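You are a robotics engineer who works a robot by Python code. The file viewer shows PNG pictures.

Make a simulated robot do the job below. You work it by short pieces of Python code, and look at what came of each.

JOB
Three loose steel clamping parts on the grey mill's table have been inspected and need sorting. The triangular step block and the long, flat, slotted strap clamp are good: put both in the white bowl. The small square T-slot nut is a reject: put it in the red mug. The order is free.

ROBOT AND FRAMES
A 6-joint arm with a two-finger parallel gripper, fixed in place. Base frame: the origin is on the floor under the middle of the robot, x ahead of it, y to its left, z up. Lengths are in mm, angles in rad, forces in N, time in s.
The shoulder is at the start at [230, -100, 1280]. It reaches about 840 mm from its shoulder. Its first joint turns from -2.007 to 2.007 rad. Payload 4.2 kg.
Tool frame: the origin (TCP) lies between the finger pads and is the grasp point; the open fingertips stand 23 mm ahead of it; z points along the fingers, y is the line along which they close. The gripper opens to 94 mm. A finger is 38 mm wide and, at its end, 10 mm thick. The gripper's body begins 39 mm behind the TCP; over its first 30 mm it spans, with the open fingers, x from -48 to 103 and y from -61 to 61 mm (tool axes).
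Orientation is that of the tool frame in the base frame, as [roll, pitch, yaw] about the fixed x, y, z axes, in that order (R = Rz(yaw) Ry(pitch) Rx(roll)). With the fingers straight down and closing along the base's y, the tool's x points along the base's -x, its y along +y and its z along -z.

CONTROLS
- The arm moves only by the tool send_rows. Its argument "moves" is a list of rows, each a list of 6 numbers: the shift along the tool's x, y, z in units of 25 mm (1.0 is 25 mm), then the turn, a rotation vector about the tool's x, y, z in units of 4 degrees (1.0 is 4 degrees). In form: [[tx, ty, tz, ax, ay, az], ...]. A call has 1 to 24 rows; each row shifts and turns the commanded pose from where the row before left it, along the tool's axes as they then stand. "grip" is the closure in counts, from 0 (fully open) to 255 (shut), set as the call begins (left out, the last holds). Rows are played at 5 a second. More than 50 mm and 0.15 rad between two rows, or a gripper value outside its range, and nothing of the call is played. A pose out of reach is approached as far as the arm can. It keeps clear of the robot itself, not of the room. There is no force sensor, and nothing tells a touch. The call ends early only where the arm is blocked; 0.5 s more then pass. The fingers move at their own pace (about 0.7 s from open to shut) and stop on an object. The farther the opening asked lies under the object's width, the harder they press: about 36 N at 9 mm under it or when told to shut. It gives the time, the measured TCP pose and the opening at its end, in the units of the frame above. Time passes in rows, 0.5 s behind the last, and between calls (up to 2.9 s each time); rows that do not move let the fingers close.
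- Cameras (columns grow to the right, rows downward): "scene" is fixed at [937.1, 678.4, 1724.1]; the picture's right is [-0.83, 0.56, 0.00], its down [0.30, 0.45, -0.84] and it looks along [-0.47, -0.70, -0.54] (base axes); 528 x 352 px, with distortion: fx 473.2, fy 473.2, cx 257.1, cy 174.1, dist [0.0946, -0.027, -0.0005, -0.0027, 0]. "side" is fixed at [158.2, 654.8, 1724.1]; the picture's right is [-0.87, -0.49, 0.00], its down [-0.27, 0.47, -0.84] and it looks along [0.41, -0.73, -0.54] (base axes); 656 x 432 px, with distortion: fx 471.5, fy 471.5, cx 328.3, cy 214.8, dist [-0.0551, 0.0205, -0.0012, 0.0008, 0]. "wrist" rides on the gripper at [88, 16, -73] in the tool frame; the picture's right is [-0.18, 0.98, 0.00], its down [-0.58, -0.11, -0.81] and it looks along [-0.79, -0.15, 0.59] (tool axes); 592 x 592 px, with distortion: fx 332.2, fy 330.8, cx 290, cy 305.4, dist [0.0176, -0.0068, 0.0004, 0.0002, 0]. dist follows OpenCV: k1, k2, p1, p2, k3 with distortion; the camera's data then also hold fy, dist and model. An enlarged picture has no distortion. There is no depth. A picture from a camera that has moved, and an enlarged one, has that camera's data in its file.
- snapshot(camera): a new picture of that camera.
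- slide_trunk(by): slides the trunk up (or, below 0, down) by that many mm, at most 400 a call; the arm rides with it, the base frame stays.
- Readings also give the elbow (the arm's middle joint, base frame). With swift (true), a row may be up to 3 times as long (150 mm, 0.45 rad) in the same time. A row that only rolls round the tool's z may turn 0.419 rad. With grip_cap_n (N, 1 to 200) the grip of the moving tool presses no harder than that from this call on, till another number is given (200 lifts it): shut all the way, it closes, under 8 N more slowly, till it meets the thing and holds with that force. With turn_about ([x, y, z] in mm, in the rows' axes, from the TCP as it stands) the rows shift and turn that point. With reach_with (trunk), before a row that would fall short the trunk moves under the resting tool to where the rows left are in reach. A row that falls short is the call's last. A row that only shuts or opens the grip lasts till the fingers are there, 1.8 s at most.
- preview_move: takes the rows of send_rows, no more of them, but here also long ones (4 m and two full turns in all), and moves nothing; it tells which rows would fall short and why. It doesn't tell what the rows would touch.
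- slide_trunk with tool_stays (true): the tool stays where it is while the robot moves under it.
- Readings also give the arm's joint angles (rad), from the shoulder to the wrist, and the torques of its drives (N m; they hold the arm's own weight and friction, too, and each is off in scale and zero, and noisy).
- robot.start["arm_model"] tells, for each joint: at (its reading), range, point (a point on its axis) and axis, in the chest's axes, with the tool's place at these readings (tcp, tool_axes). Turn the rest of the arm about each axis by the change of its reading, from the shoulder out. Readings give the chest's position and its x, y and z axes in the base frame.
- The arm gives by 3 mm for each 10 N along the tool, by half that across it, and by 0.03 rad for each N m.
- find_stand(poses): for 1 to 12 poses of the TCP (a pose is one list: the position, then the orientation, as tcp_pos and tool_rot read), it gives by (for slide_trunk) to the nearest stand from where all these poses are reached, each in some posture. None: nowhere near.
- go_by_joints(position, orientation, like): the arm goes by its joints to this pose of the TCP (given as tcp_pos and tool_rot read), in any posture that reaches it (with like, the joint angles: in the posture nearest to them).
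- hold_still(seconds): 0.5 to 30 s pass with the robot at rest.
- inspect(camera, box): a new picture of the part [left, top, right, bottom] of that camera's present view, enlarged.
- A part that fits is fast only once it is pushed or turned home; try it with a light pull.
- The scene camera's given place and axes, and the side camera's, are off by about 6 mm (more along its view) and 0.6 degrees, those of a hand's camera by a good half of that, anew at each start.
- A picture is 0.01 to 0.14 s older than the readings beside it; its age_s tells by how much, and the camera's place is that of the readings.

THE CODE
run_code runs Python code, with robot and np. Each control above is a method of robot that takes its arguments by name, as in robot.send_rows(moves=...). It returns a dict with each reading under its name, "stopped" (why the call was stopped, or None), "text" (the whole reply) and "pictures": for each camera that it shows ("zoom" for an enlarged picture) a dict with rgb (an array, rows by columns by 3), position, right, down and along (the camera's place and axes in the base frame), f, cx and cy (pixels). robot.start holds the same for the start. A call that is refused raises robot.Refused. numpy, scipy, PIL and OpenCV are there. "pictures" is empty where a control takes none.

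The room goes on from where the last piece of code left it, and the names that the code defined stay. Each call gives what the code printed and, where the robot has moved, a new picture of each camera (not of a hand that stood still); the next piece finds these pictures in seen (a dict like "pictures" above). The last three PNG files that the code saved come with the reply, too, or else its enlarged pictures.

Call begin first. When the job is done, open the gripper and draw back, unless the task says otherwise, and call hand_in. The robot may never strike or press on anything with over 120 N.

Request:
begin()

```text
The code runs in /workdir/runs/start0.
t: 0.0
tcp_pos: [585.7, -143.5, 1419.8]
tool_rot: [3.141, -0.001, -3.141]
gripper_width: 94.1
joint angles: [0.12, 0.031, 0.0, 1.756, 0.0, 1.354, -0.12]
joint torques: [-0.26, -9.94, -0.11, -7.84, 0.02, 0.13, -0.01]
elbow: [277.3, -105.5, 1630.1]
trunk travel left (down, up): [-875.0, 115.0]
chest position: [231.2, 0.4, 1280.0]
chest axes: [[1.0, 0.0004, 0.0], [-0.0004, 1.0, 0.0001], [0.0, -0.0001, 1.0]]
at 0 s; pictures: scene, wrist, side
```

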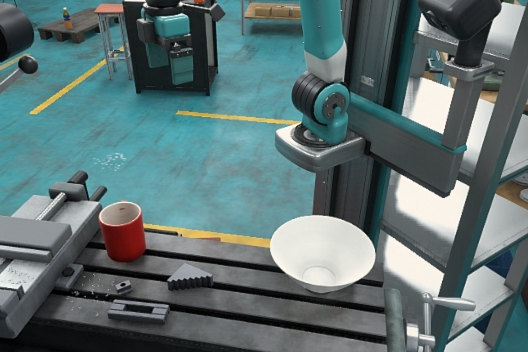

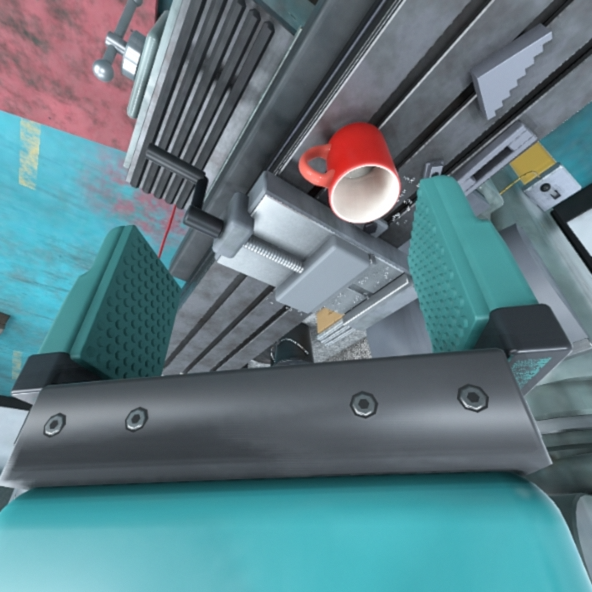

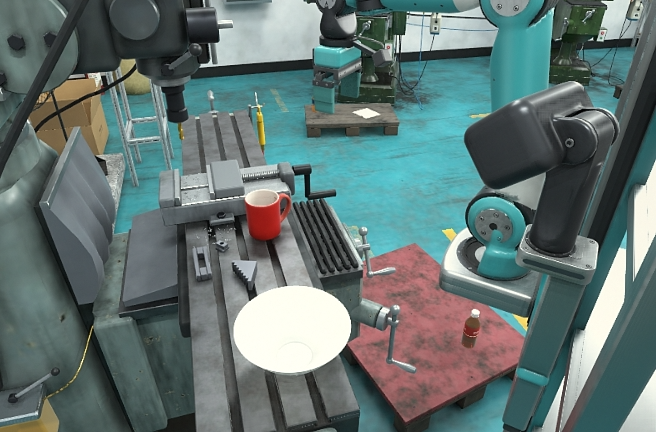

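```python
print(robot.start.keys())
print(robot.start["arm_model"])
for k,v in robot.start['pictures'].items():
    print(k,{a:b for a,b in v.items() if a!='rgb'})
a=robot.inspect(camera='scene',box=[40,190,230,340])
b=robot.inspect(camera='side',box=[170,170,320,310])
print(a['text'])
print({k:v for k,v in a['pictures']['zoom'].items() if k!='rgb'}, a['pictures']['zoom']['rgb'].shape)
```

```text
dict_keys(['stopped', 'text', 't', 'tcp_pos', 'tool_rot', 'gripper_width', 'joint angles', 'joint torques', 'elbow', 'trunk travel left (down, up)', 'chest position', 'chest axes', 'pictures', 'arm_model'])
{'at': [0.12113, 0.03194, 0.0, 1.75545, -0.0007, 1.35438, -0.12078], 'range': [[-1.95477, 1.95477], [-0.31416, 2.70526], [0.0, 0.0], [0.03491, 2.56563], [-1.46608, 1.46608], [-2.00713, 2.00713], [-3.00197, 3.00197]], 'point': [[-0.1, -99.9, -99.9], [-0.1, -99.9, 0.1], [3.3, -100.3, 105.0], [47.2, -105.7, 348.5], [282.0, -134.2, 333.9], [355.7, -143.1, 317.6], [355.7, -143.1, 247.6]], 'axis': [[0.0, -0.0001, -1.0], [0.1208, 0.9927, -0.0001], [0.0, 0.0, 0.0], [0.1208, 0.9927, -0.0001], [-0.2132, 0.0259, -0.9767], [0.12, 0.9928, 0.0001], [0.0, 0.0001, -1.0]], 'slides': [False, False, False, False, False, False, False], 'tcp': [355.7, -143.1, 140.6], 'tool_axes': [[-1.0, -0.0004, 0.0], [-0.0004, 1.0, 0.0001], [0.0, 0.0001, -1.0]]}
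scene {'position': array([ 937.1,  678.4, 1724.1]), 'right': array([-0.831 ,  0.5562,  0.    ]), 'down': array([ 0.3018,  0.451 , -0.84  ]), 'along': array([-0.4672, -0.6981, -0.5426]), 'f': 473.2, 'cx': 257.1, 'cy': 174.1, 'fy': 473.2, 'dist': array([ 0.0946, -0.027 , -0.0005, -0.0027,  0.    ]), 'model': 'radial', 'age_s': 0.023}
wrist {'position': array([ 499.1, -127.6, 1493.8]), 'right': array([1.841e-01, 9.829e-01, 6.000e-04]), 'down': array([ 0.5806, -0.1092,  0.8069]), 'along': array([ 0.7932, -0.1483, -0.5907]), 'f': 332.2, 'cx': 290.0, 'cy': 305.4, 'fy': 330.8, 'dist': array([ 0.0176, -0.0068,  0.0004,  0.0002,  0.    ]), 'model': 'radial', 'age_s': 0.03}
side {'position': array([ 158.2,  654.8, 1724.1]), 'right': array([-0.872 , -0.4895,  0.    ]), 'down': array([-0.265 ,  0.4721, -0.8408]), 'along': array([ 0.4115, -0.7332, -0.5414]), 'f': 471.5, 'cx': 328.3, 'cy': 214.8, 'fy': 471.5, 'dist': array([-0.0551,  0.0205, -0.0012,  0.0008,  0.    ]), 'model': 'radial', 'age_s': 0.021}
2.39 times; it has an f, cx and cy of its own
{'position': array([ 937.1,  678.4, 1724.1]), 'right': array([-0.831 ,  0.5562,  0.    ]), 'down': array([ 0.3018,  0.451 , -0.84  ]), 'along': array([-0.4672, -0.6981, -0.5426]), 'f': 1129.1, 'cx': 549.2, 'cy': -37.4, 'age_s': 0.023} (354, 528, 3)
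at 0 s; pictures: 002_zoom.png, 003_zoom.png
```

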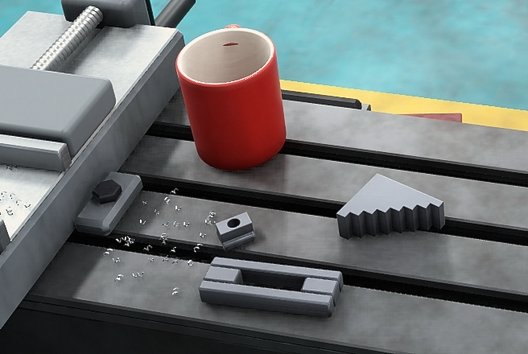

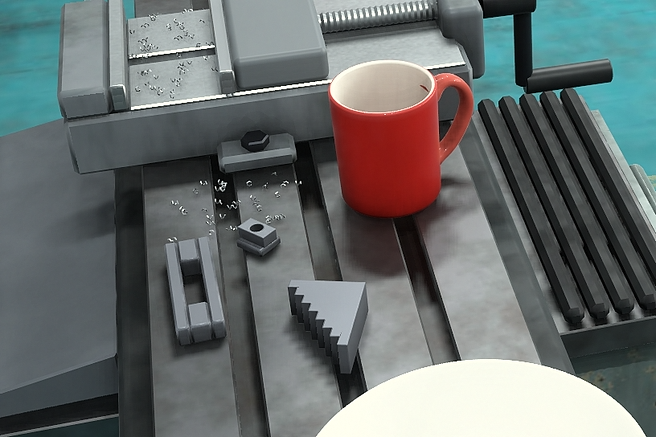

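```python
import cv2
from PIL import Image
from scipy.spatial.transform import Rotation as Rot
def ray(p,u,v):
    if 'dist' in p and p['dist'] is not None:
        K=np.array([[p['f'],0,p['cx']],[0,p.get('fy',p['f']),p['cy']],[0,0,1.]])
        x,y=cv2.undistortPoints(np.array([[[u,v]]],float),K,np.array(p['dist'],float)).ravel()
    else:
        x,y=(u-p['cx'])/p['f'],(v-p['cy'])/p.get('fy',p['f'])
    d=x*np.array(p['right'])+y*np.array(p['down'])+np.array(p['along'])
    return np.array(p['position'],float),d/np.linalg.norm(d)
def proj(p,X):
    X=np.atleast_2d(np.array(X,float))-p['position']
    c=np.stack([X@p['right'],X@p['down'],X@p['along']],1)
    K=np.array([[p['f'],0,p['cx']],[0,p.get('fy',p['f']),p['cy']],[0,0,1.]])
    d=np.array(p['dist'],float) if p.get('dist') is not None else np.zeros(5)
    return cv2.projectPoints(c,np.zeros(3),np.zeros(3),K,d)[0].reshape(-1,2)
def tri(*obs):
    A=np.zeros((3,3));b=np.zeros(3);rs=[]
    for p,u,v in obs:
        o,d=ray(p,u,v);M=np.eye(3)-np.outer(d,d);A+=M;b+=M@o;rs.append((M,o))
    X=np.linalg.solve(A,b)
    return X.round(1),[round(float(np.linalg.norm(M@(X-o))),1) for M,o in rs]
def onz(p,u,v,z):
    o,d=ray(p,u,v);return (o+d*(z-o[2])/d[2]).round(1)
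za=a['pictures']['zoom'];zb=b['pictures']['zoom']
print('nut hole',tri((za,234,223),(zb,256.5,228)))
print('step right-angle',tri((za,377,174),(zb,366,282)))
print('step tip1',tri((za,337,215),(zb,290,282)))
print('step tip2',tri((za,443,202),(zb,348,346)))
print('mug rim',tri((za,226,55),(zb,382,86)))
print('bolt',tri((za,106,188),(zb,255,137)))
S=robot.start['pictures']
print('bowl rim',tri((S['scene'],322.5,251),(S['side'],292.5,329)))
print('bowl bottom',tri((S['scene'],319,277),(S['side'],295,353)))
c=robot.inspect(camera='scene',box=[95,250,225,335])
d=robot.inspect(camera='side',box=[180,225,270,300])
e=robot.inspect(camera='scene',box=[250,200,400,305])
```

```text
nut hole (array([ 793.1,   23.3, 1086.9]), [4.7, 4.7])
step right-angle (array([ 679.7,   41.8, 1093.1]), [4.9, 4.9])
step tip1 (array([ 725.8,   66.5, 1093.3]), [4.1, 4.1])
step tip2 (array([ 651.1,   99.4, 1092.4]), [3.7, 3.7])
mug rim (array([ 748.6,  -80.8, 1165.5]), [5.7, 5.7])
bolt (array([ 865.1,  -61.8, 1095. ]), [5.4, 5.4])
bowl rim (array([ 479.5,  205.4, 1142.9]), [2.6, 2.6])
bowl bottom (array([ 480.5,  202.3, 1078.1]), [4.2, 4.2])
at 0 s; pictures: 004_zoom.png, 005_zoom.png, 006_zoom.png
```

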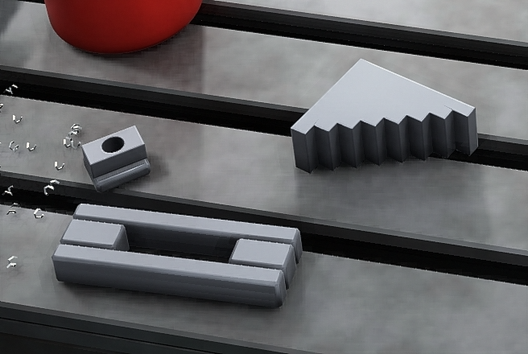

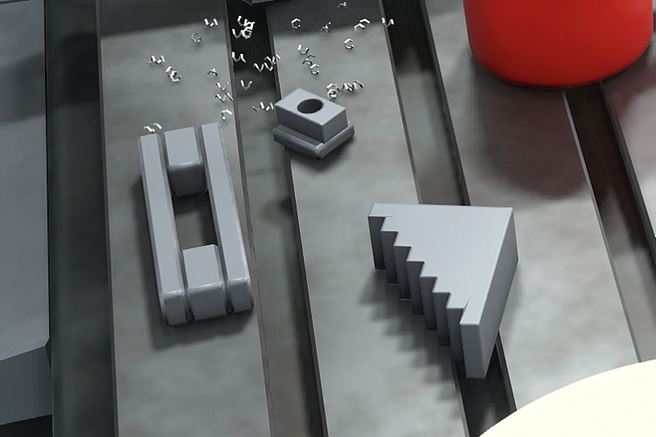

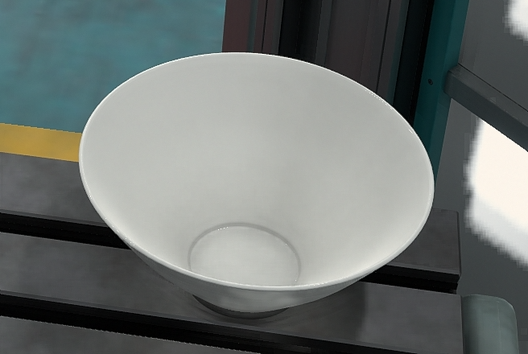

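```python
f=robot.inspect(camera='side',box=[60,0,300,160])
g=robot.inspect(camera='scene',box=[0,0,180,120])
zc=c['pictures']['zoom'];zd=d['pictures']['zoom']
for z in (1200,1300,1400,1500): print(z,onz(S['side'],176,120,z),onz(S['side'],205,25,z),onz(S['scene'],28,66,z),onz(S['scene'],25,30,z))
print('strap',tri((zc,77,206),(zd,220,124)),tri((zc,54,253),(zd,139,137)),tri((zc,281,279),(zd,163,293)),tri((zc,299,230),(zd,249,279)))
```

```text
1200 [1215.9 -290.3 1200. ] [ 2130.6 -1437.5  1200. ] [ 726.5 -883.7 1200. ] [  649.9 -1272.8  1200. ]
1300 [1014.1 -110.  1300. ] [ 1754.3 -1038.3  1300. ] [ 766.7 -585.7 1300. ] [ 704.7 -900.5 1300. ]
1400 [ 812.3   70.3 1400. ] [1377.9 -639.1 1400. ] [ 806.9 -287.6 1400. ] [ 759.5 -528.2 1400. ]
1500 [ 610.5  250.7 1500. ] [1001.6 -239.9 1500. ] [ 847.    10.5 1500. ] [ 814.3 -155.9 1500. ]
strap (array([ 818.7,   47. , 1084.5]), [4.5, 4.5]) (array([ 836.5,   71.7, 1088.6]), [3.8, 3.8]) (array([ 763.7,  137.6, 1089.1]), [3.7, 3.7]) (array([ 745.2,  114. , 1085.5]), [4.1, 4.1])
at 0 s; pictures: 007_zoom.png, 008_zoom.png
```

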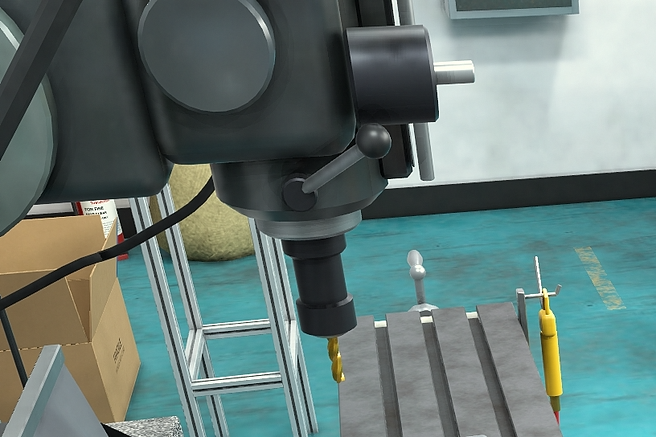

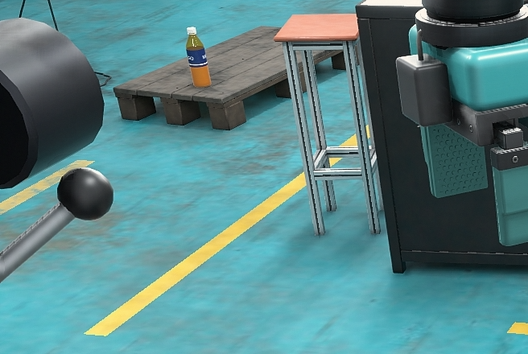

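```python
zf=f['pictures']['zoom'];zg=g['pictures']['zoom']
print('knob',tri((zf,374,140),(zg,85,193)))
print('hub',tri((zf,395,72),(zg,25,103)))
def Rm(rpy): return Rot.from_euler('xyz',rpy).as_matrix()
state={'p':np.array(robot.start['tcp_pos'],float),'R':Rm(robot.start['tool_rot'])}
def upd(r):
    state['p']=np.array(r['tcp_pos'],float);state['R']=Rm(r['tool_rot']);state['r']=r
    return r
def down(yaw_deg,tilt=0):
    # yaw 0: tool x = -X, tool y=+Y ; tilt: rotation about tool y (deg)
    R0=np.diag([-1.,1,-1])
    return Rot.from_euler('z',yaw_deg,degrees=True).as_matrix()@R0@Rot.from_euler('y',tilt,degrees=True).as_matrix()
def mkrows(p0,R0,p1,R1,step=20,astep=5,ease=True):
    p1=np.array(p1,float)
    rv=Rot.from_matrix(R0.T@R1).as_rotvec()
    n=int(max(1,np.ceil(np.linalg.norm(p1-p0)/step),np.ceil(np.degrees(np.linalg.norm(rv))/astep)))
    s=np.linspace(0,1,n+1)
    if ease and n>=2:
        w=np.array([.3,.7]+[1]*(n-2)+[.7,.3]);s=np.r_[0,np.cumsum(w)]/w.sum()
    rows=[];Rp=R0
    for i in range(1,len(s)):
        ds=s[i]-s[i-1]
        t=Rp.T@((p1-p0)*ds)
        rows.append(list(t/25)+list(np.degrees(rv*ds)/4))
        Rp=R0@Rot.from_rotvec(rv*s[i]).as_matrix()
    return [[float(x) for x in r] for r in rows]
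def show(r):
    print('t',r['t'],'p',r['tcp_pos'],'rot',r['tool_rot'],'w',r['gripper_width'],'stop',r['stopped'],'\n  q',r['joint angles'],'tq',r['joint torques'],'elbow',r['elbow'],'chest',r['chest position'])
def go(p,R=None,step=20,astep=5,**kw):
    if R is None:R=state['R']
    rows=mkrows(state['p'],state['R'],p,R,step,astep)
    for i in range(0,len(rows),24):
        r=upd(robot.send_rows(moves=rows[i:i+24],**kw))
        if r['stopped']:
            print(r['text']);break
    show(r)
    print('  err',(state['p']-np.array(p)).round(1),np.degrees(Rot.from_matrix(state['R']@R.T).as_rotvec()).round(2))
    return r
def prev(p,R):
    print(robot.preview_move(moves=mkrows(state['p'],state['R'],p,R,45,8)[:24])['text'])
for p,y in [([793,23,1085],0),([793,23,1085],45),([790,92,1080],-45),([790,92,1080],45),([690,65,1080],0),([480,205,1120],0),([748,-80,1180],0)]:
    print(p,y,robot.find_stand(poses=[p+list(Rot.from_matrix(down(y)).as_euler('xyz'))])['text'])
prev([700,50,1300],down(0))
```

```text
knob (array([ 841. ,  -31.9, 1495.9]), [7.9, 7.9])
hub (array([ 851. ,  -73.1, 1532.4]), [10.1, 10.1])
[793, 23, 1085] 0 by: 0.0
[793, 23, 1085] 45 by: 0.0
[790, 92, 1080] -45 by: 0.0
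[790, 92, 1080] 45 by: 0.0
[690, 65, 1080] 0 by: 0.0
[480, 205, 1120] 0 by: 0.0
[748, -80, 1180] 0 by: 0.0
every row is in reach
at 0 s; pictures: scene, wrist, side
```

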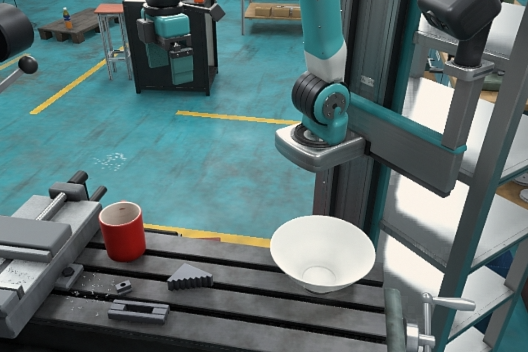

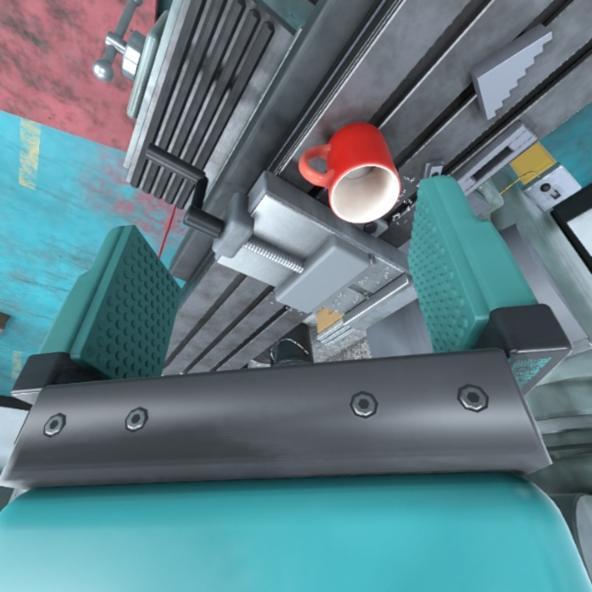

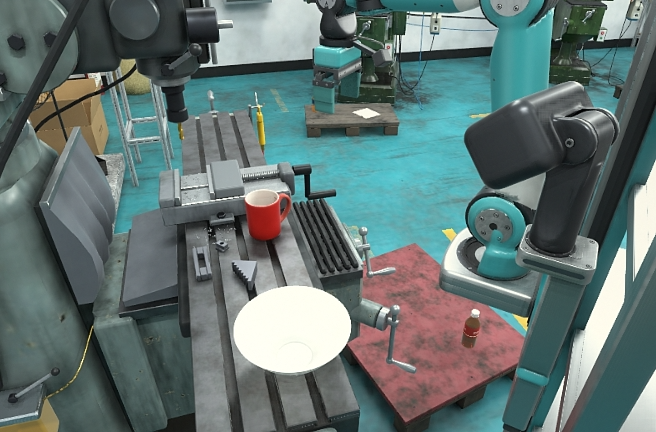

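```python
r=go([650,70,1260],down(0),step=25)
w1=r['pictures']['wrist'] if 'wrist' in r['pictures'] else None
print(r['pictures'].keys())
```

```text
t 3.1 p [651.9, 71.4, 1260.9] rot [3.141, -0.001, -3.141] w 94.1 stop None 
  q [-0.387, 0.426, 0.0, 1.745, 0.0, 0.97, 0.386] tq [0.27, -16.48, -0.23, -6.85, -0.06, 0.05, -0.03] elbow [398.5, -31.4, 1581.8] chest [231.1, 0.4, 1280.0]
  err [1.9 1.4 0.9] [0.03 0.06 0.03]
dict_keys([])
at 3 s; pictures: scene, wrist, side
```

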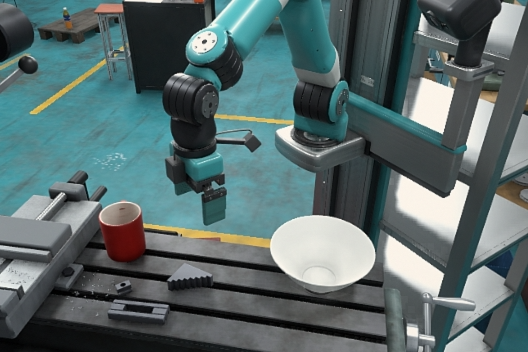

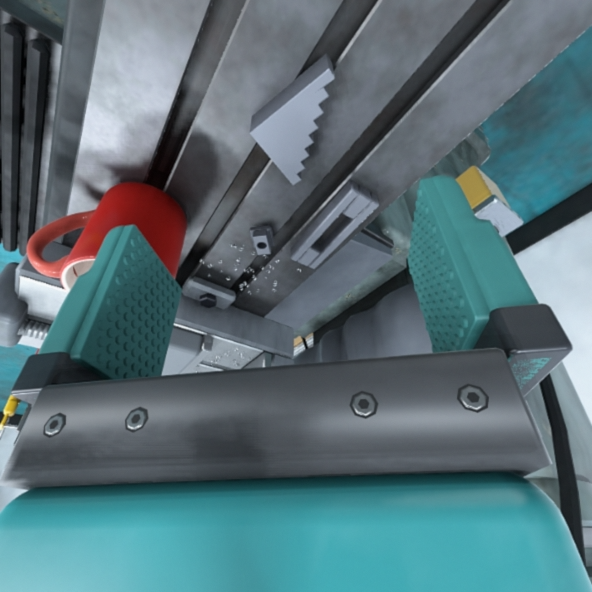

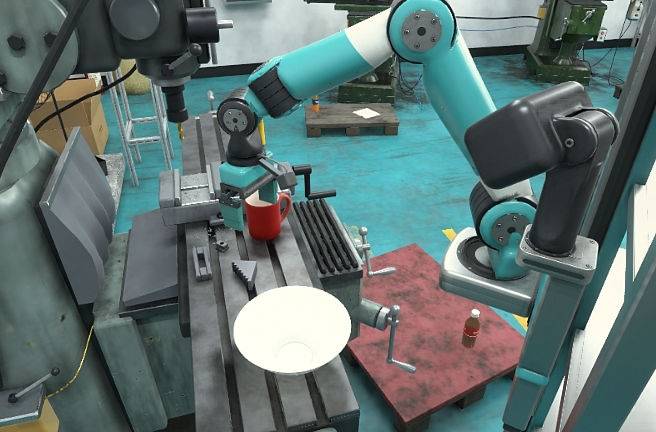

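```python
W1=seen['wrist']
def zoom(cam,box):
    return robot.inspect(camera=cam,box=[int(x) for x in box])['pictures']['zoom']
z1a=zoom('wrist',[220,45,370,195])
z1b=zoom('wrist',[235,155,385,305])
print({k:v for k,v in z1a.items() if k!='rgb'})
```

```text
{'position': array([ 562.8,   86.9, 1334.2]), 'right': array([1.832e-01, 9.831e-01, 1.000e-04]), 'down': array([ 0.5809, -0.1084,  0.8068]), 'along': array([ 0.7931, -0.1477, -0.591 ]), 'f': 1314.4, 'cx': 276.4, 'cy': 1028.3, 'age_s': 0.017}
at 3 s; pictures: 020_zoom.png, 021_zoom.png
```

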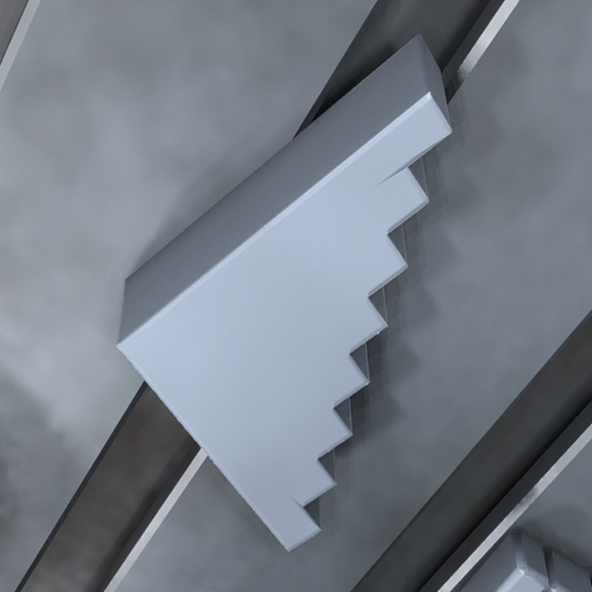

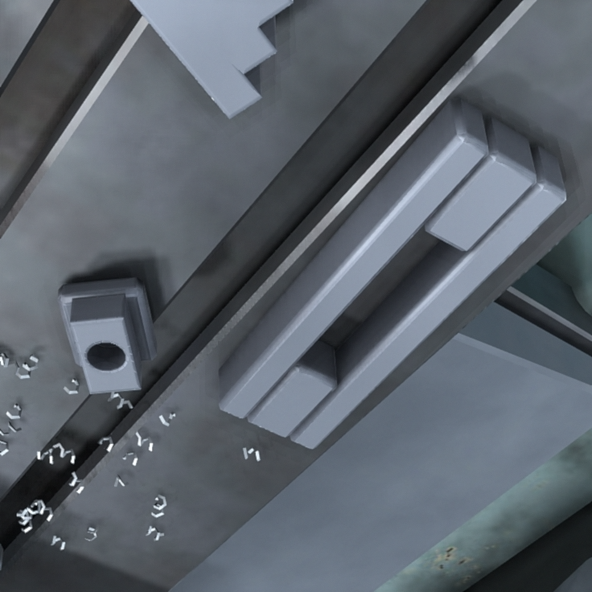

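```python
r=go([770,70,1200],down(0),step=25)
W2=robot.snapshot(camera='wrist')['pictures']['wrist']
def zat(cam,P,X,half):
    u,v=proj(P,X)[0];H,W=P['rgb'].shape[:2]
    u=min(max(u,half),W-half);v=min(max(v,half),H-half)
    return zoom(cam,[u-half,v-half,u+half,v+half])
z2a=zat('wrist',W2,[690,65,1085],90)
z2b=zat('wrist',W2,[790,65,1085],100)
```

```text
t 5.2 p [768.3, 67.5, 1201.3] rot [3.141, -0.002, -3.139] w 94.1 stop None 
  q [-0.302, 0.799, 0.0, 1.285, -0.002, 1.059, 0.302] tq [-0.21, -22.48, -0.16, -7.12, 0.04, 0.05, -0.02] elbow [497.3, -19.5, 1496.9] chest [231.2, 0.3, 1280.0]
  err [-1.7 -2.5  1.3] [0.03 0.11 0.15]
at 5 s; pictures: scene, wrist, side, 024_zoom.png, 025_zoom.png
```

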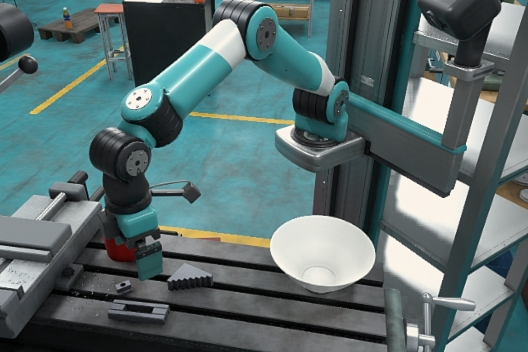

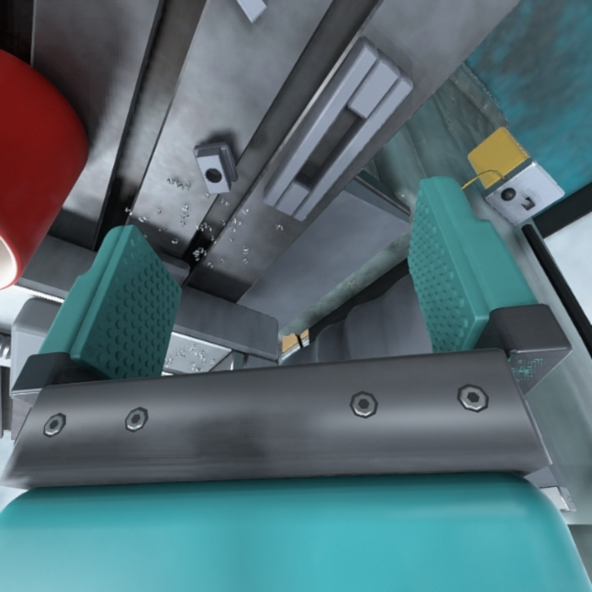

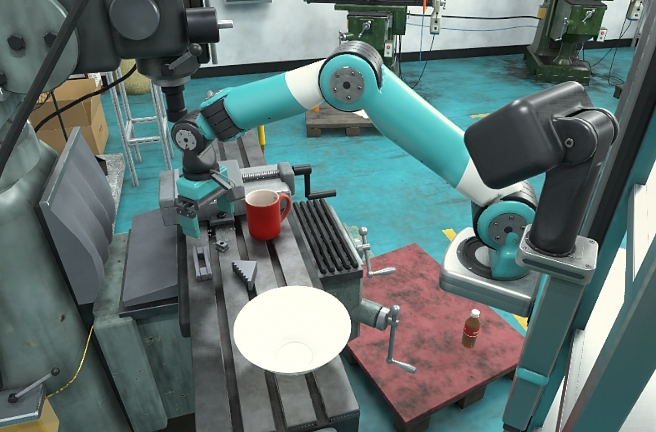

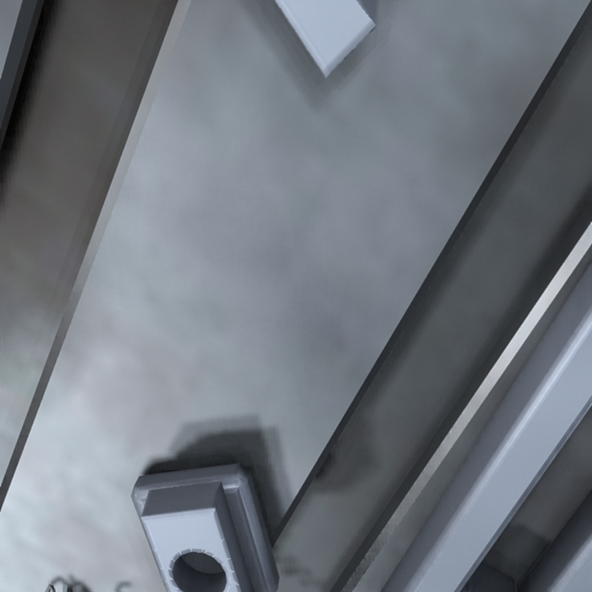

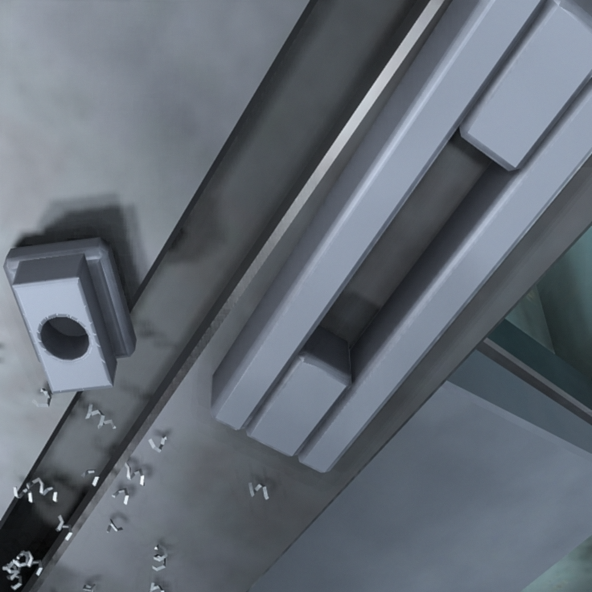

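```python
print('nut hole',tri((z1b,105.5,356),(z2b,64,338)), tri((z1b,105.5,356),(z2b,64,338),(zc,113,144),(zd,310,106)))
for n,o in dict(n1=((71,322),(12,285)),n2=((123,317),(79,277)),n3=((141,389),(113,385)),n4=((89,393),(52,391)),nb1=((59,290),(5,258)),nb2=((141,281),(103,241)),nb3=((156,357),(135,350)),
   s_in1=((427,229),(462,133)),s_in2=((466,250),(512,170)),s_in3=((336,390),(350,386)),s_a=((222,410),(218,420)),s_b=((313,449),(326,473)),tip=((230,119),None)).items():
    if o[1]: print(n,tri((z1b,*o[0]),(z2b,*o[1])))
print('tip',tri((z1a,288,551),(z2a,326,77)),tri((z1a,320,531),(z2a,374,25)))
print('chip',tri((z1b,251,454),(z2b,260,490)))
print(z2b['position'],z1b['position'])
```

```text
nut hole (array([ 790.2,   15.1, 1084.8]), [0.1, 0.1]) (array([ 793.5,   16.1, 1081.9]), [1.9, 2.7, 6.1, 5.7])
n1 (array([ 776.4,    9.7, 1086.1]), [0.3, 0.3])
n2 (array([ 777.9,   22.9, 1085. ]), [0.0, 0.0])
n3 (array([ 802.6,   21.7, 1085.7]), [0.0, 0.0])
n4 (array([ 801.9,    7.7, 1085.2]), [0.0, 0.0])
nb1 (array([ 777.7,    5.1, 1071.7]), [0.4, 0.4])
nb2 (array([ 777.3,   27. , 1073.2]), [0.3, 0.3])
nb3 (array([ 801.6,   25.9, 1075.3]), [0.2, 0.2])
s_in1 (array([ 764.9,   99.4, 1084.8]), [0.3, 0.3])
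s_in2 (array([ 773.1,  108.2, 1084.4]), [0.3, 0.3])
s_in3 (array([ 812.3,   72.7, 1085.7]), [0.3, 0.3])
s_a (array([ 819.8,   40.7, 1080. ]), [0.3, 0.3])
s_b (array([ 838.5,   63.4, 1081.6]), [0.2, 0.2])
tip (array([ 720.4,   60.2, 1095.5]), [0.2, 0.2]) (array([ 716.3,   67.5, 1096.7]), [0.3, 0.3])
chip (array([ 852.3,   43.7, 1067.8]), [0.3, 0.3])
[ 681.3   83.9 1274.2] [ 562.8   86.9 1334.2]
at 5 s; pictures: none, as the robot has not moved
```

```python
for z in (1092,1095):
    pts=[(118,346),(288,551),(320,531),(335,484),(352,434),(369,381),(387,325),(407,265),(429,200),(451,131),(430,93)]
    Q=np.array([onz(z1a,*p,z) for p in pts]);print(z,Q[:,:2].tolist())
# vertical edges: height
A=onz(z1a,118,346,1093.5);B=onz(z1a,430,93,1093.5)
for z in (1064,1066,1068,1070):print(z,proj(z1a,[[A[0],A[1],z],[B[0],B[1],z]]).round(0).tolist(),'obs (126,281),(419,34)')
ze=e['pictures']['zoom']
for z in (1135,1143,1150):
    P=np.array([onz(ze,*p,z)[:2] for p in [(79,160),(250,52),(434,188),(275,290),(130,80),(380,100),(130,245),(400,250)]])
    M=np.c_[2*P,np.ones(len(P))];s=np.linalg.lstsq(M,(P**2).sum(1),rcond=None)[0];print(z,s[:2],np.sqrt(s[2]+s[0]**2+s[1]**2))
```

```text
1092 [[675.4, 36.6], [722.7, 59.6], [719.4, 66.9], [709.6, 71.5], [699.9, 76.2], [690.2, 80.8], [680.7, 85.2], [671.1, 89.9], [661.6, 94.6], [652.1, 99.0], [646.2, 96.1]]
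1095 [[674.0, 37.2], [720.8, 59.9], [717.4, 67.1], [707.8, 71.6], [698.2, 76.4], [688.6, 80.8], [679.2, 85.3], [669.8, 89.8], [660.3, 94.5], [651.0, 98.8], [645.2, 96.0]]
1064 [[129.0, 270.0], [418.0, 26.0]] obs (126,281),(419,34)
1066 [[128.0, 275.0], [419.0, 30.0]] obs (126,281),(419,34)
1068 [[128.0, 280.0], [420.0, 35.0]] obs (126,281),(419,34)
1070 [[127.0, 285.0], [421.0, 39.0]] obs (126,281),(419,34)
1135 [469.35511081 194.13333786] 95.31792560868519
1143 [475.68294565 200.69279059] 94.03726695495887
1150 [481.27269635 206.4263576 ] 92.89947393936968
at 5 s; pictures: none, as the robot has not moved
```

```python
r=go([700,90,1260],down(-25.5),step=25)
r=go([490,195,1300],down(-25.5),step=30)
W3=robot.snapshot(camera='wrist')['pictures']['wrist']
```

```text
t 7.1 p [701.3, 91.7, 1260.0] rot [3.139, 0.007, 2.695] w 94.1 stop None 
  q [-0.391, 0.565, 0.0, 1.513, 0.009, 1.056, 0.831] tq [0.26, -18.81, -0.15, -7.26, -0.07, 0.18, -0.07] elbow [432.9, -16.6, 1555.3] chest [231.1, 0.3, 1280.0]
  err [1.3 1.7 0. ] [-0.04 -0.43 -0.09]
t 9.5 p [487.6, 196.1, 1298.8] rot [-3.138, 0.003, 2.696] w 94.1 stop None 
  q [-0.859, 0.22, 0.0, 1.923, 0.005, 1.002, 1.3] tq [0.3, -12.72, -0.27, -7.17, -0.05, 0.19, 0.02] elbow [305.2, -12.7, 1611.4] chest [231.2, 0.4, 1280.0]
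  err [-2.4  1.1 -1.2] [-0.26 -0.07 -0.03]
at 10 s; pictures: scene, wrist, side
```

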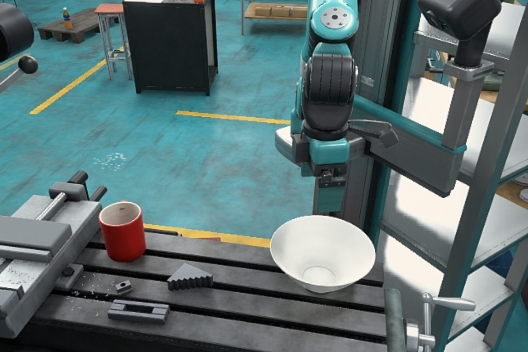

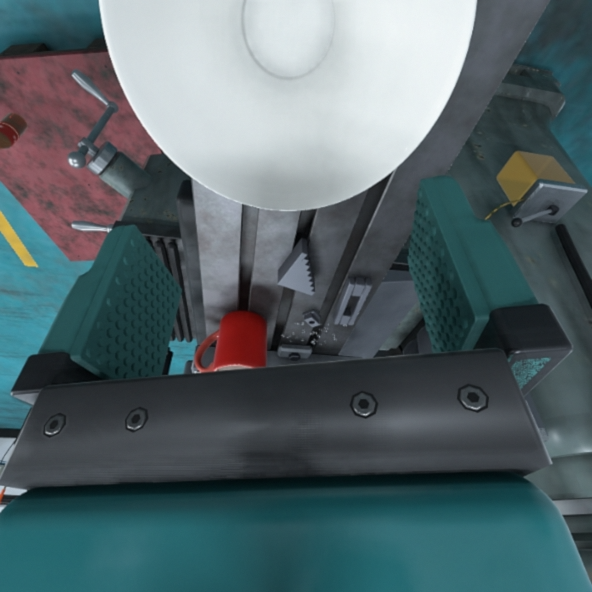

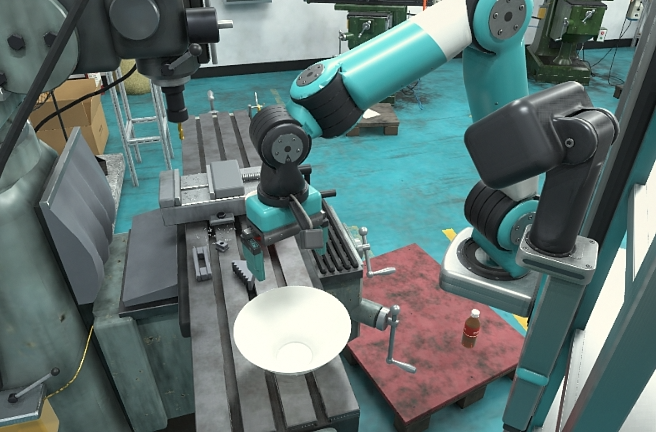

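```python
from scipy.optimize import least_squares
def circ(P):
    P=np.array(P)[:,:2];M=np.c_[2*P,np.ones(len(P))];s=np.linalg.lstsq(M,(P**2).sum(1),rcond=None)[0]
    r=np.sqrt(s[2]+s[0]**2+s[1]**2);return s[:2].round(1),round(r,1),round(float(np.std(np.linalg.norm(P-s[:2],axis=1))),2)
rimw=[(99,2),(107,50),(126,100),(158,147),(200,184),(250,206),(290,210),(340,202),(390,174),(430,132),(460,76),(476,5)]
flw=[(243,10),(247,45),(265,70),(290,78),(315,70),(331,42),(334,10)]
rims=[(79,160),(250,52),(434,188),(275,290),(130,80),(380,100),(130,245),(400,250)]
# correct fixed cams by small rotation using wrist-derived points
ref=np.array([[790.2,15.1,1085],[674.7,36.9,1093.3],[721.7,59.7,1093.3],[645.7,96,1093.3]])
def fixcam(P,obs,ref):
    def mk(x):
        Q=dict(P);Rr=Rot.from_rotvec(x[:3]).as_matrix()
        for k in('right','down','along'):Q[k]=Rr@P[k]
        Q['position']=P['position']+x[3:];return Q
    res=least_squares(lambda x:np.r_[((proj(mk(x),ref)-obs)/2).ravel(),x[:3]/0.007,x[3:]/4],np.zeros(6))
    print(res.x.round(4),(proj(mk(res.x),ref)-obs).round(1).tolist());return res.x
xs=fixcam(zc,np.array([(113,144),(362,59),(291,127),(474,106)]),ref)
xd=fixcam(zd,np.array([(310,106),(513,208),(374,204),(478,324)]),ref)
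def corr(P,x):
    Q=dict(P);Rr=Rot.from_rotvec(x[:3]).as_matrix()
    for k in('right','down','along'):Q[k]=Rr@P[k]
    Q['position']=P['position']+x[3:];return Q
for z in (1135,1140,1145,1150):
    print(z,circ([onz(W3,*p,z) for p in rimw]),circ([onz(corr(ze,xs),*p,z) for p in rims]))
for z in (1070,1075,1080):
    print(z,circ([onz(W3,*p,z) for p in flw]),circ([onz(corr(ze,xs),*p,z) for p in [(189,260),(205,234),(240,224),(280,236),(300,266)]]))
print('mug',tri((corr(za,xs),226,55),(corr(zb,xd),382,86)))
```

```text
[-7.3000e-03  0.0000e+00 -2.8000e-03  4.6500e-02  2.1908e+00  4.5001e+00] [[-2.1, -0.7], [-0.5, -1.4], [-0.7, 0.5], [3.5, 1.3]]
[ 4.0000e-04  2.0000e-03 -3.8000e-03 -2.5629e+00  6.1670e-01 -8.3940e-01] [[0.2, -0.6], [-0.2, 0.1], [-0.8, -1.0], [1.0, 1.5]]
1135 (array([477.5, 199.3]), np.float64(106.0), 0.68) (array([461.6, 186.5]), np.float64(96.9), 0.99)
1140 (array([476.2, 200.4]), np.float64(103.7), 0.65) (array([465.6, 190.7]), np.float64(96.1), 0.97)
1145 (array([474.9, 201.4]), np.float64(101.5), 0.64) (array([469.6, 194.8]), np.float64(95.3), 0.96)
1150 (array([473.6, 202.4]), np.float64(99.2), 0.62) (array([473.6, 199. ]), np.float64(94.5), 0.96)
1070 (array([474.4, 202.1]), np.float64(32.6), 0.43) (array([470.5, 196.1]), np.float64(31.3), 0.2)
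1075 (array([473.4, 202.9]), np.float64(32.1), 0.42) (array([474.1, 199.8]), np.float64(31.1), 0.2)
1080 (array([472.4, 203.7]), np.float64(31.5), 0.4) (array([477.6, 203.4]), np.float64(30.8), 0.2)
mug (array([ 744.3,  -87.9, 1165.1]), [0.8, 0.8])
at 10 s; pictures: none, as the robot has not moved
```

```python
from PIL import ImageDraw
zbw=zoom('scene',[262,212,382,302])
P=corr(zbw,xs)
im=Image.fromarray(zbw['rgb']).resize((zbw['rgb'].shape[1]*2,zbw['rgb'].shape[0]*2),Image.LANCZOS);dr=ImageDraw.Draw(im)
th=np.linspace(0,2*np.pi,90)
for z,rr in [(1153,94.5),(1134,80.5),(1115,65.5),(1096,50.5),(1077,35.5),(1068,35)]:
    for u,v in proj(P,np.c_[475.5+rr*np.cos(th),201+rr*np.sin(th),z+0*th])*2: dr.ellipse([u-1,v-1,u+1,v+1],fill=(255,0,0))
im.save('bowl.png')
r=go([681.5,59.2,1240],down(-25.5),step=30,grip=60)
r=go([681.5,59.2,1160],down(-25.5),step=20)
```

```text
t 12.1 p [684.1, 57.6, 1238.2] rot [3.137, -0.005, 2.695] w 71.9 stop None 
  q [-0.332, 0.522, 0.0, 1.663, -0.012, 0.956, 0.785] tq [0.36, -17.18, -0.27, -7.31, 0.11, 0.04, -0.05] elbow [427.2, -31.7, 1565.7] chest [231.1, 0.4, 1280.0]
  err [ 2.6 -1.6 -1.8] [ 0.36  0.15 -0.09]
t 13.8 p [681.1, 58.5, 1160.1] rot [-3.139, -0.005, 2.697] w 71.9 stop None 
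  q [-0.339, 0.646, 0.0, 1.738, -0.002, 0.764, 0.785] tq [-0.34, -18.71, -0.18, -6.45, -0.01, 0.18, 0.0] elbow [456.8, -18.9, 1537.9] chest [231.2, 0.4, 1280.0]
  err [-0.4 -0.7  0.1] [-0.01  0.32  0.03]
at 14 s; pictures: scene, wrist, side, bowl.png
```

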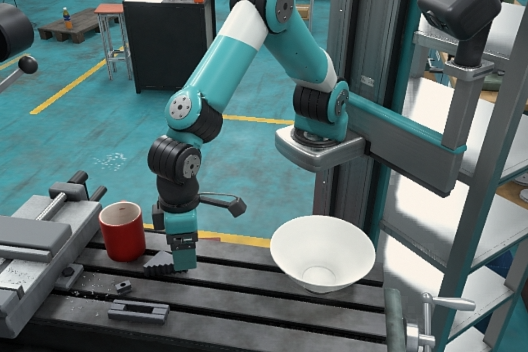

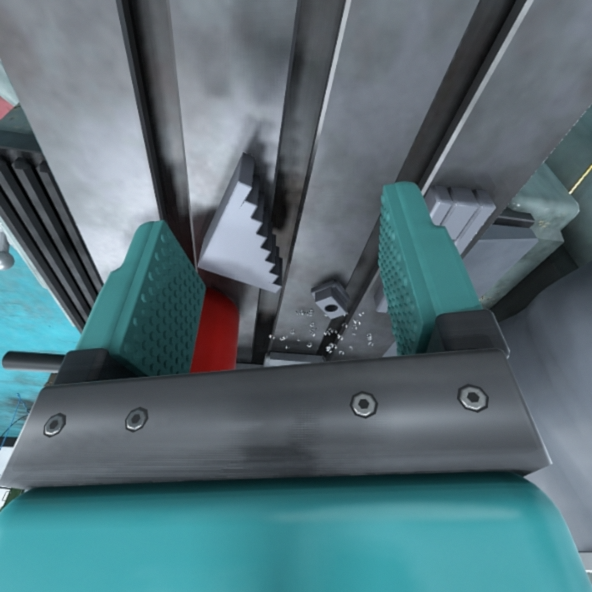

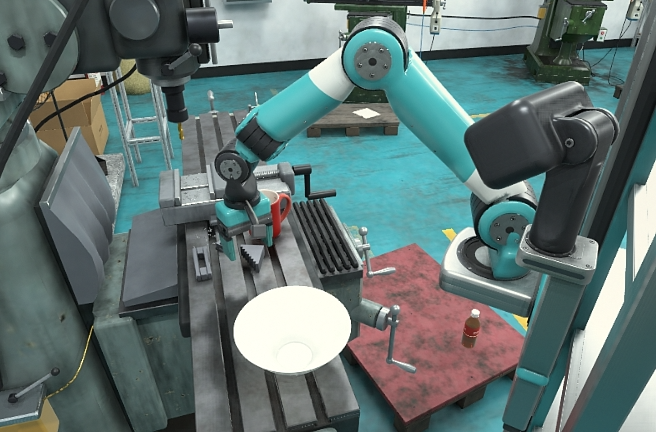

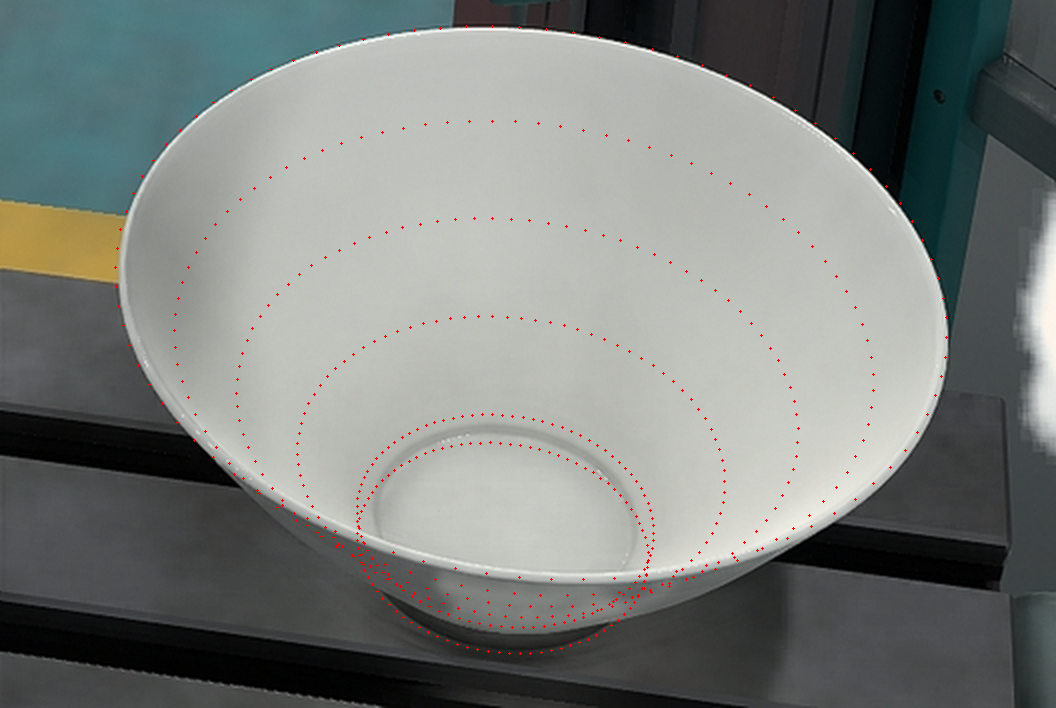

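```python
W4=seen['wrist']
z4=zoom('wrist',[120,100,440,420])
def T(x): return state['p']+state['R']@np.array(x,float)
def overlay(P,groups,name,sc=2):
    im=Image.fromarray(P['rgb']).resize((P['rgb'].shape[1]*sc,P['rgb'].shape[0]*sc),Image.LANCZOS);dr=ImageDraw.Draw(im)
    for X,col in groups:
        for u,v in (proj(P,X)+.5)*sc: dr.ellipse([u-2.5,v-2.5,u+2.5,v+2.5],fill=col)
    im.save(name)
w=71.9/2
F=[T([x,s*y,23]) for x in(-19,19) for s in(-1,1) for y in (w,w+10)]
blk=np.array([onz(z1a,*p,1093.3) for p in pts])
overlay(z4,[(F,(255,255,0)),(blk,(255,0,0))],'o.png')
```

```text
at 14 s; pictures: o.png
```

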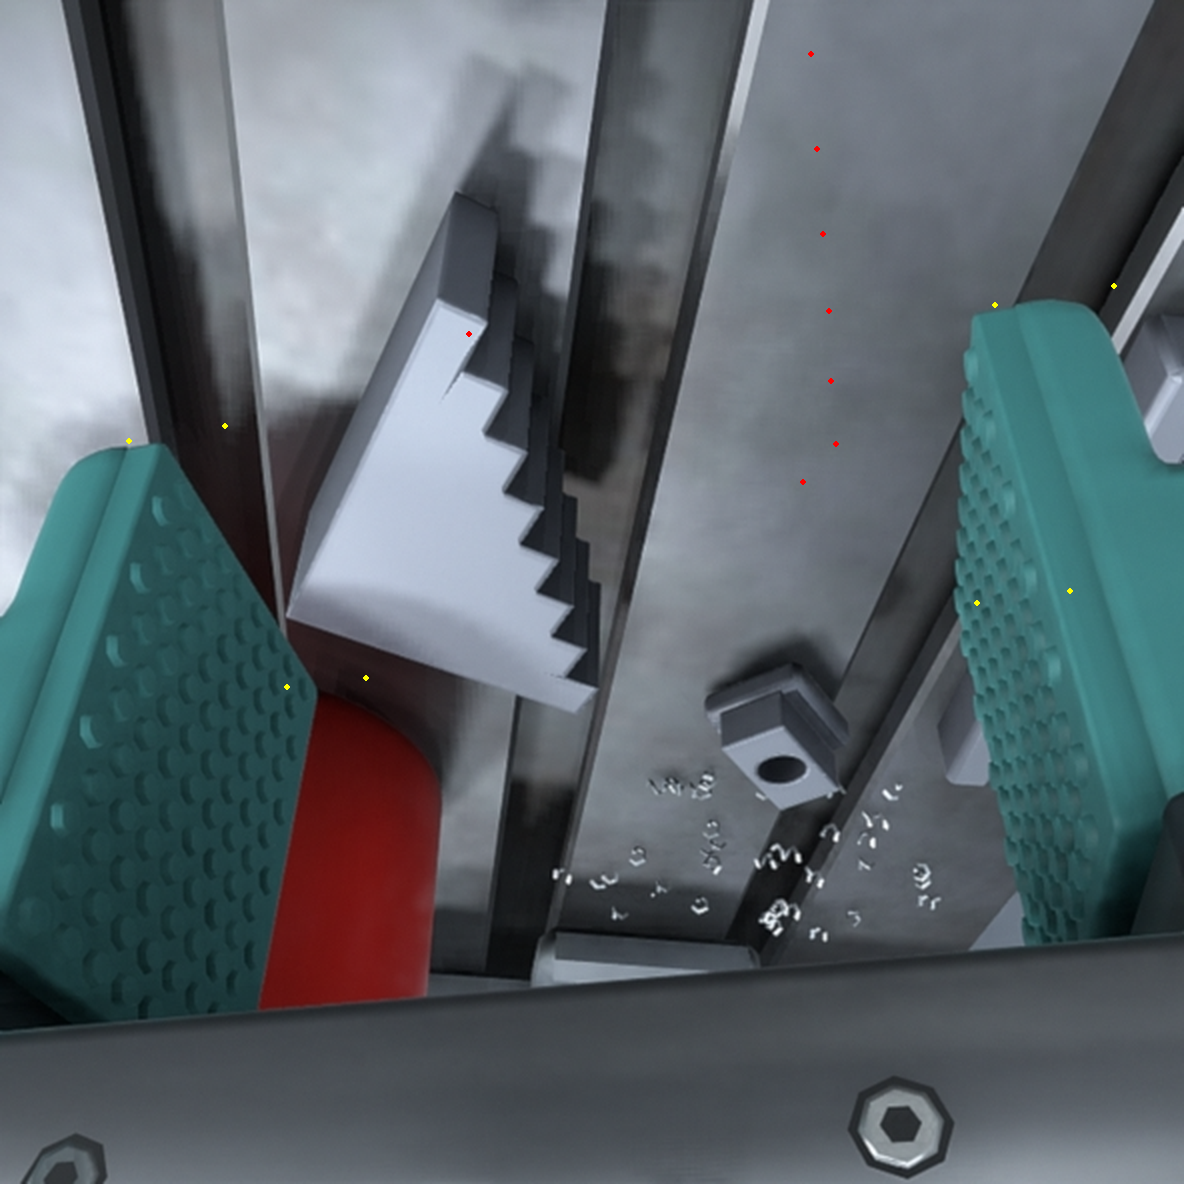

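```python
W4p=dict(p=state['p'].copy(),R=state['R'].copy())
r=go([681.5,59.2,1230],down(-25.5),step=20)
r=go([660,70,1260],down(-25.5),step=20)
upd(robot.hold_still(seconds=2))
W5=robot.snapshot(camera='wrist')['pictures']['wrist'];W5p=dict(p=state['p'].copy(),R=state['R'].copy())
z5=zat('wrist',W5,[750,30,1085],95)
zs5=zoom('scene',[85,190,225,335])
zd5=zoom('side',[180,180,310,300])
```

```text
t 15.4 p [681.6, 59.8, 1228.9] rot [-3.137, 0.003, 2.696] w 71.9 stop None 
  q [-0.346, 0.532, 0.0, 1.679, 0.01, 0.932, 0.784] tq [0.16, -17.79, -0.23, -6.69, -0.03, 0.04, -0.04] elbow [429.1, -29.7, 1563.3] chest [231.2, 0.3, 1280.0]
  err [ 0.1  0.6 -1.1] [-0.31 -0.04 -0.03]
t 16.7 p [659.0, 73.0, 1261.9] rot [3.138, 0.005, 2.697] w 71.9 stop None 
  q [-0.384, 0.442, 0.0, 1.717, 0.002, 0.976, 0.827] tq [0.15, -16.09, -0.26, -7.42, -0.07, 0.2, -0.02] elbow [398.4, -33.2, 1580.0] chest [231.2, 0.3, 1280.0]
  err [-1.   3.   1.9] [ 0.06 -0.35  0.03]
at 19 s; pictures: scene, wrist, side, 040_zoom.png, 041_zoom.png, 042_zoom.png
```

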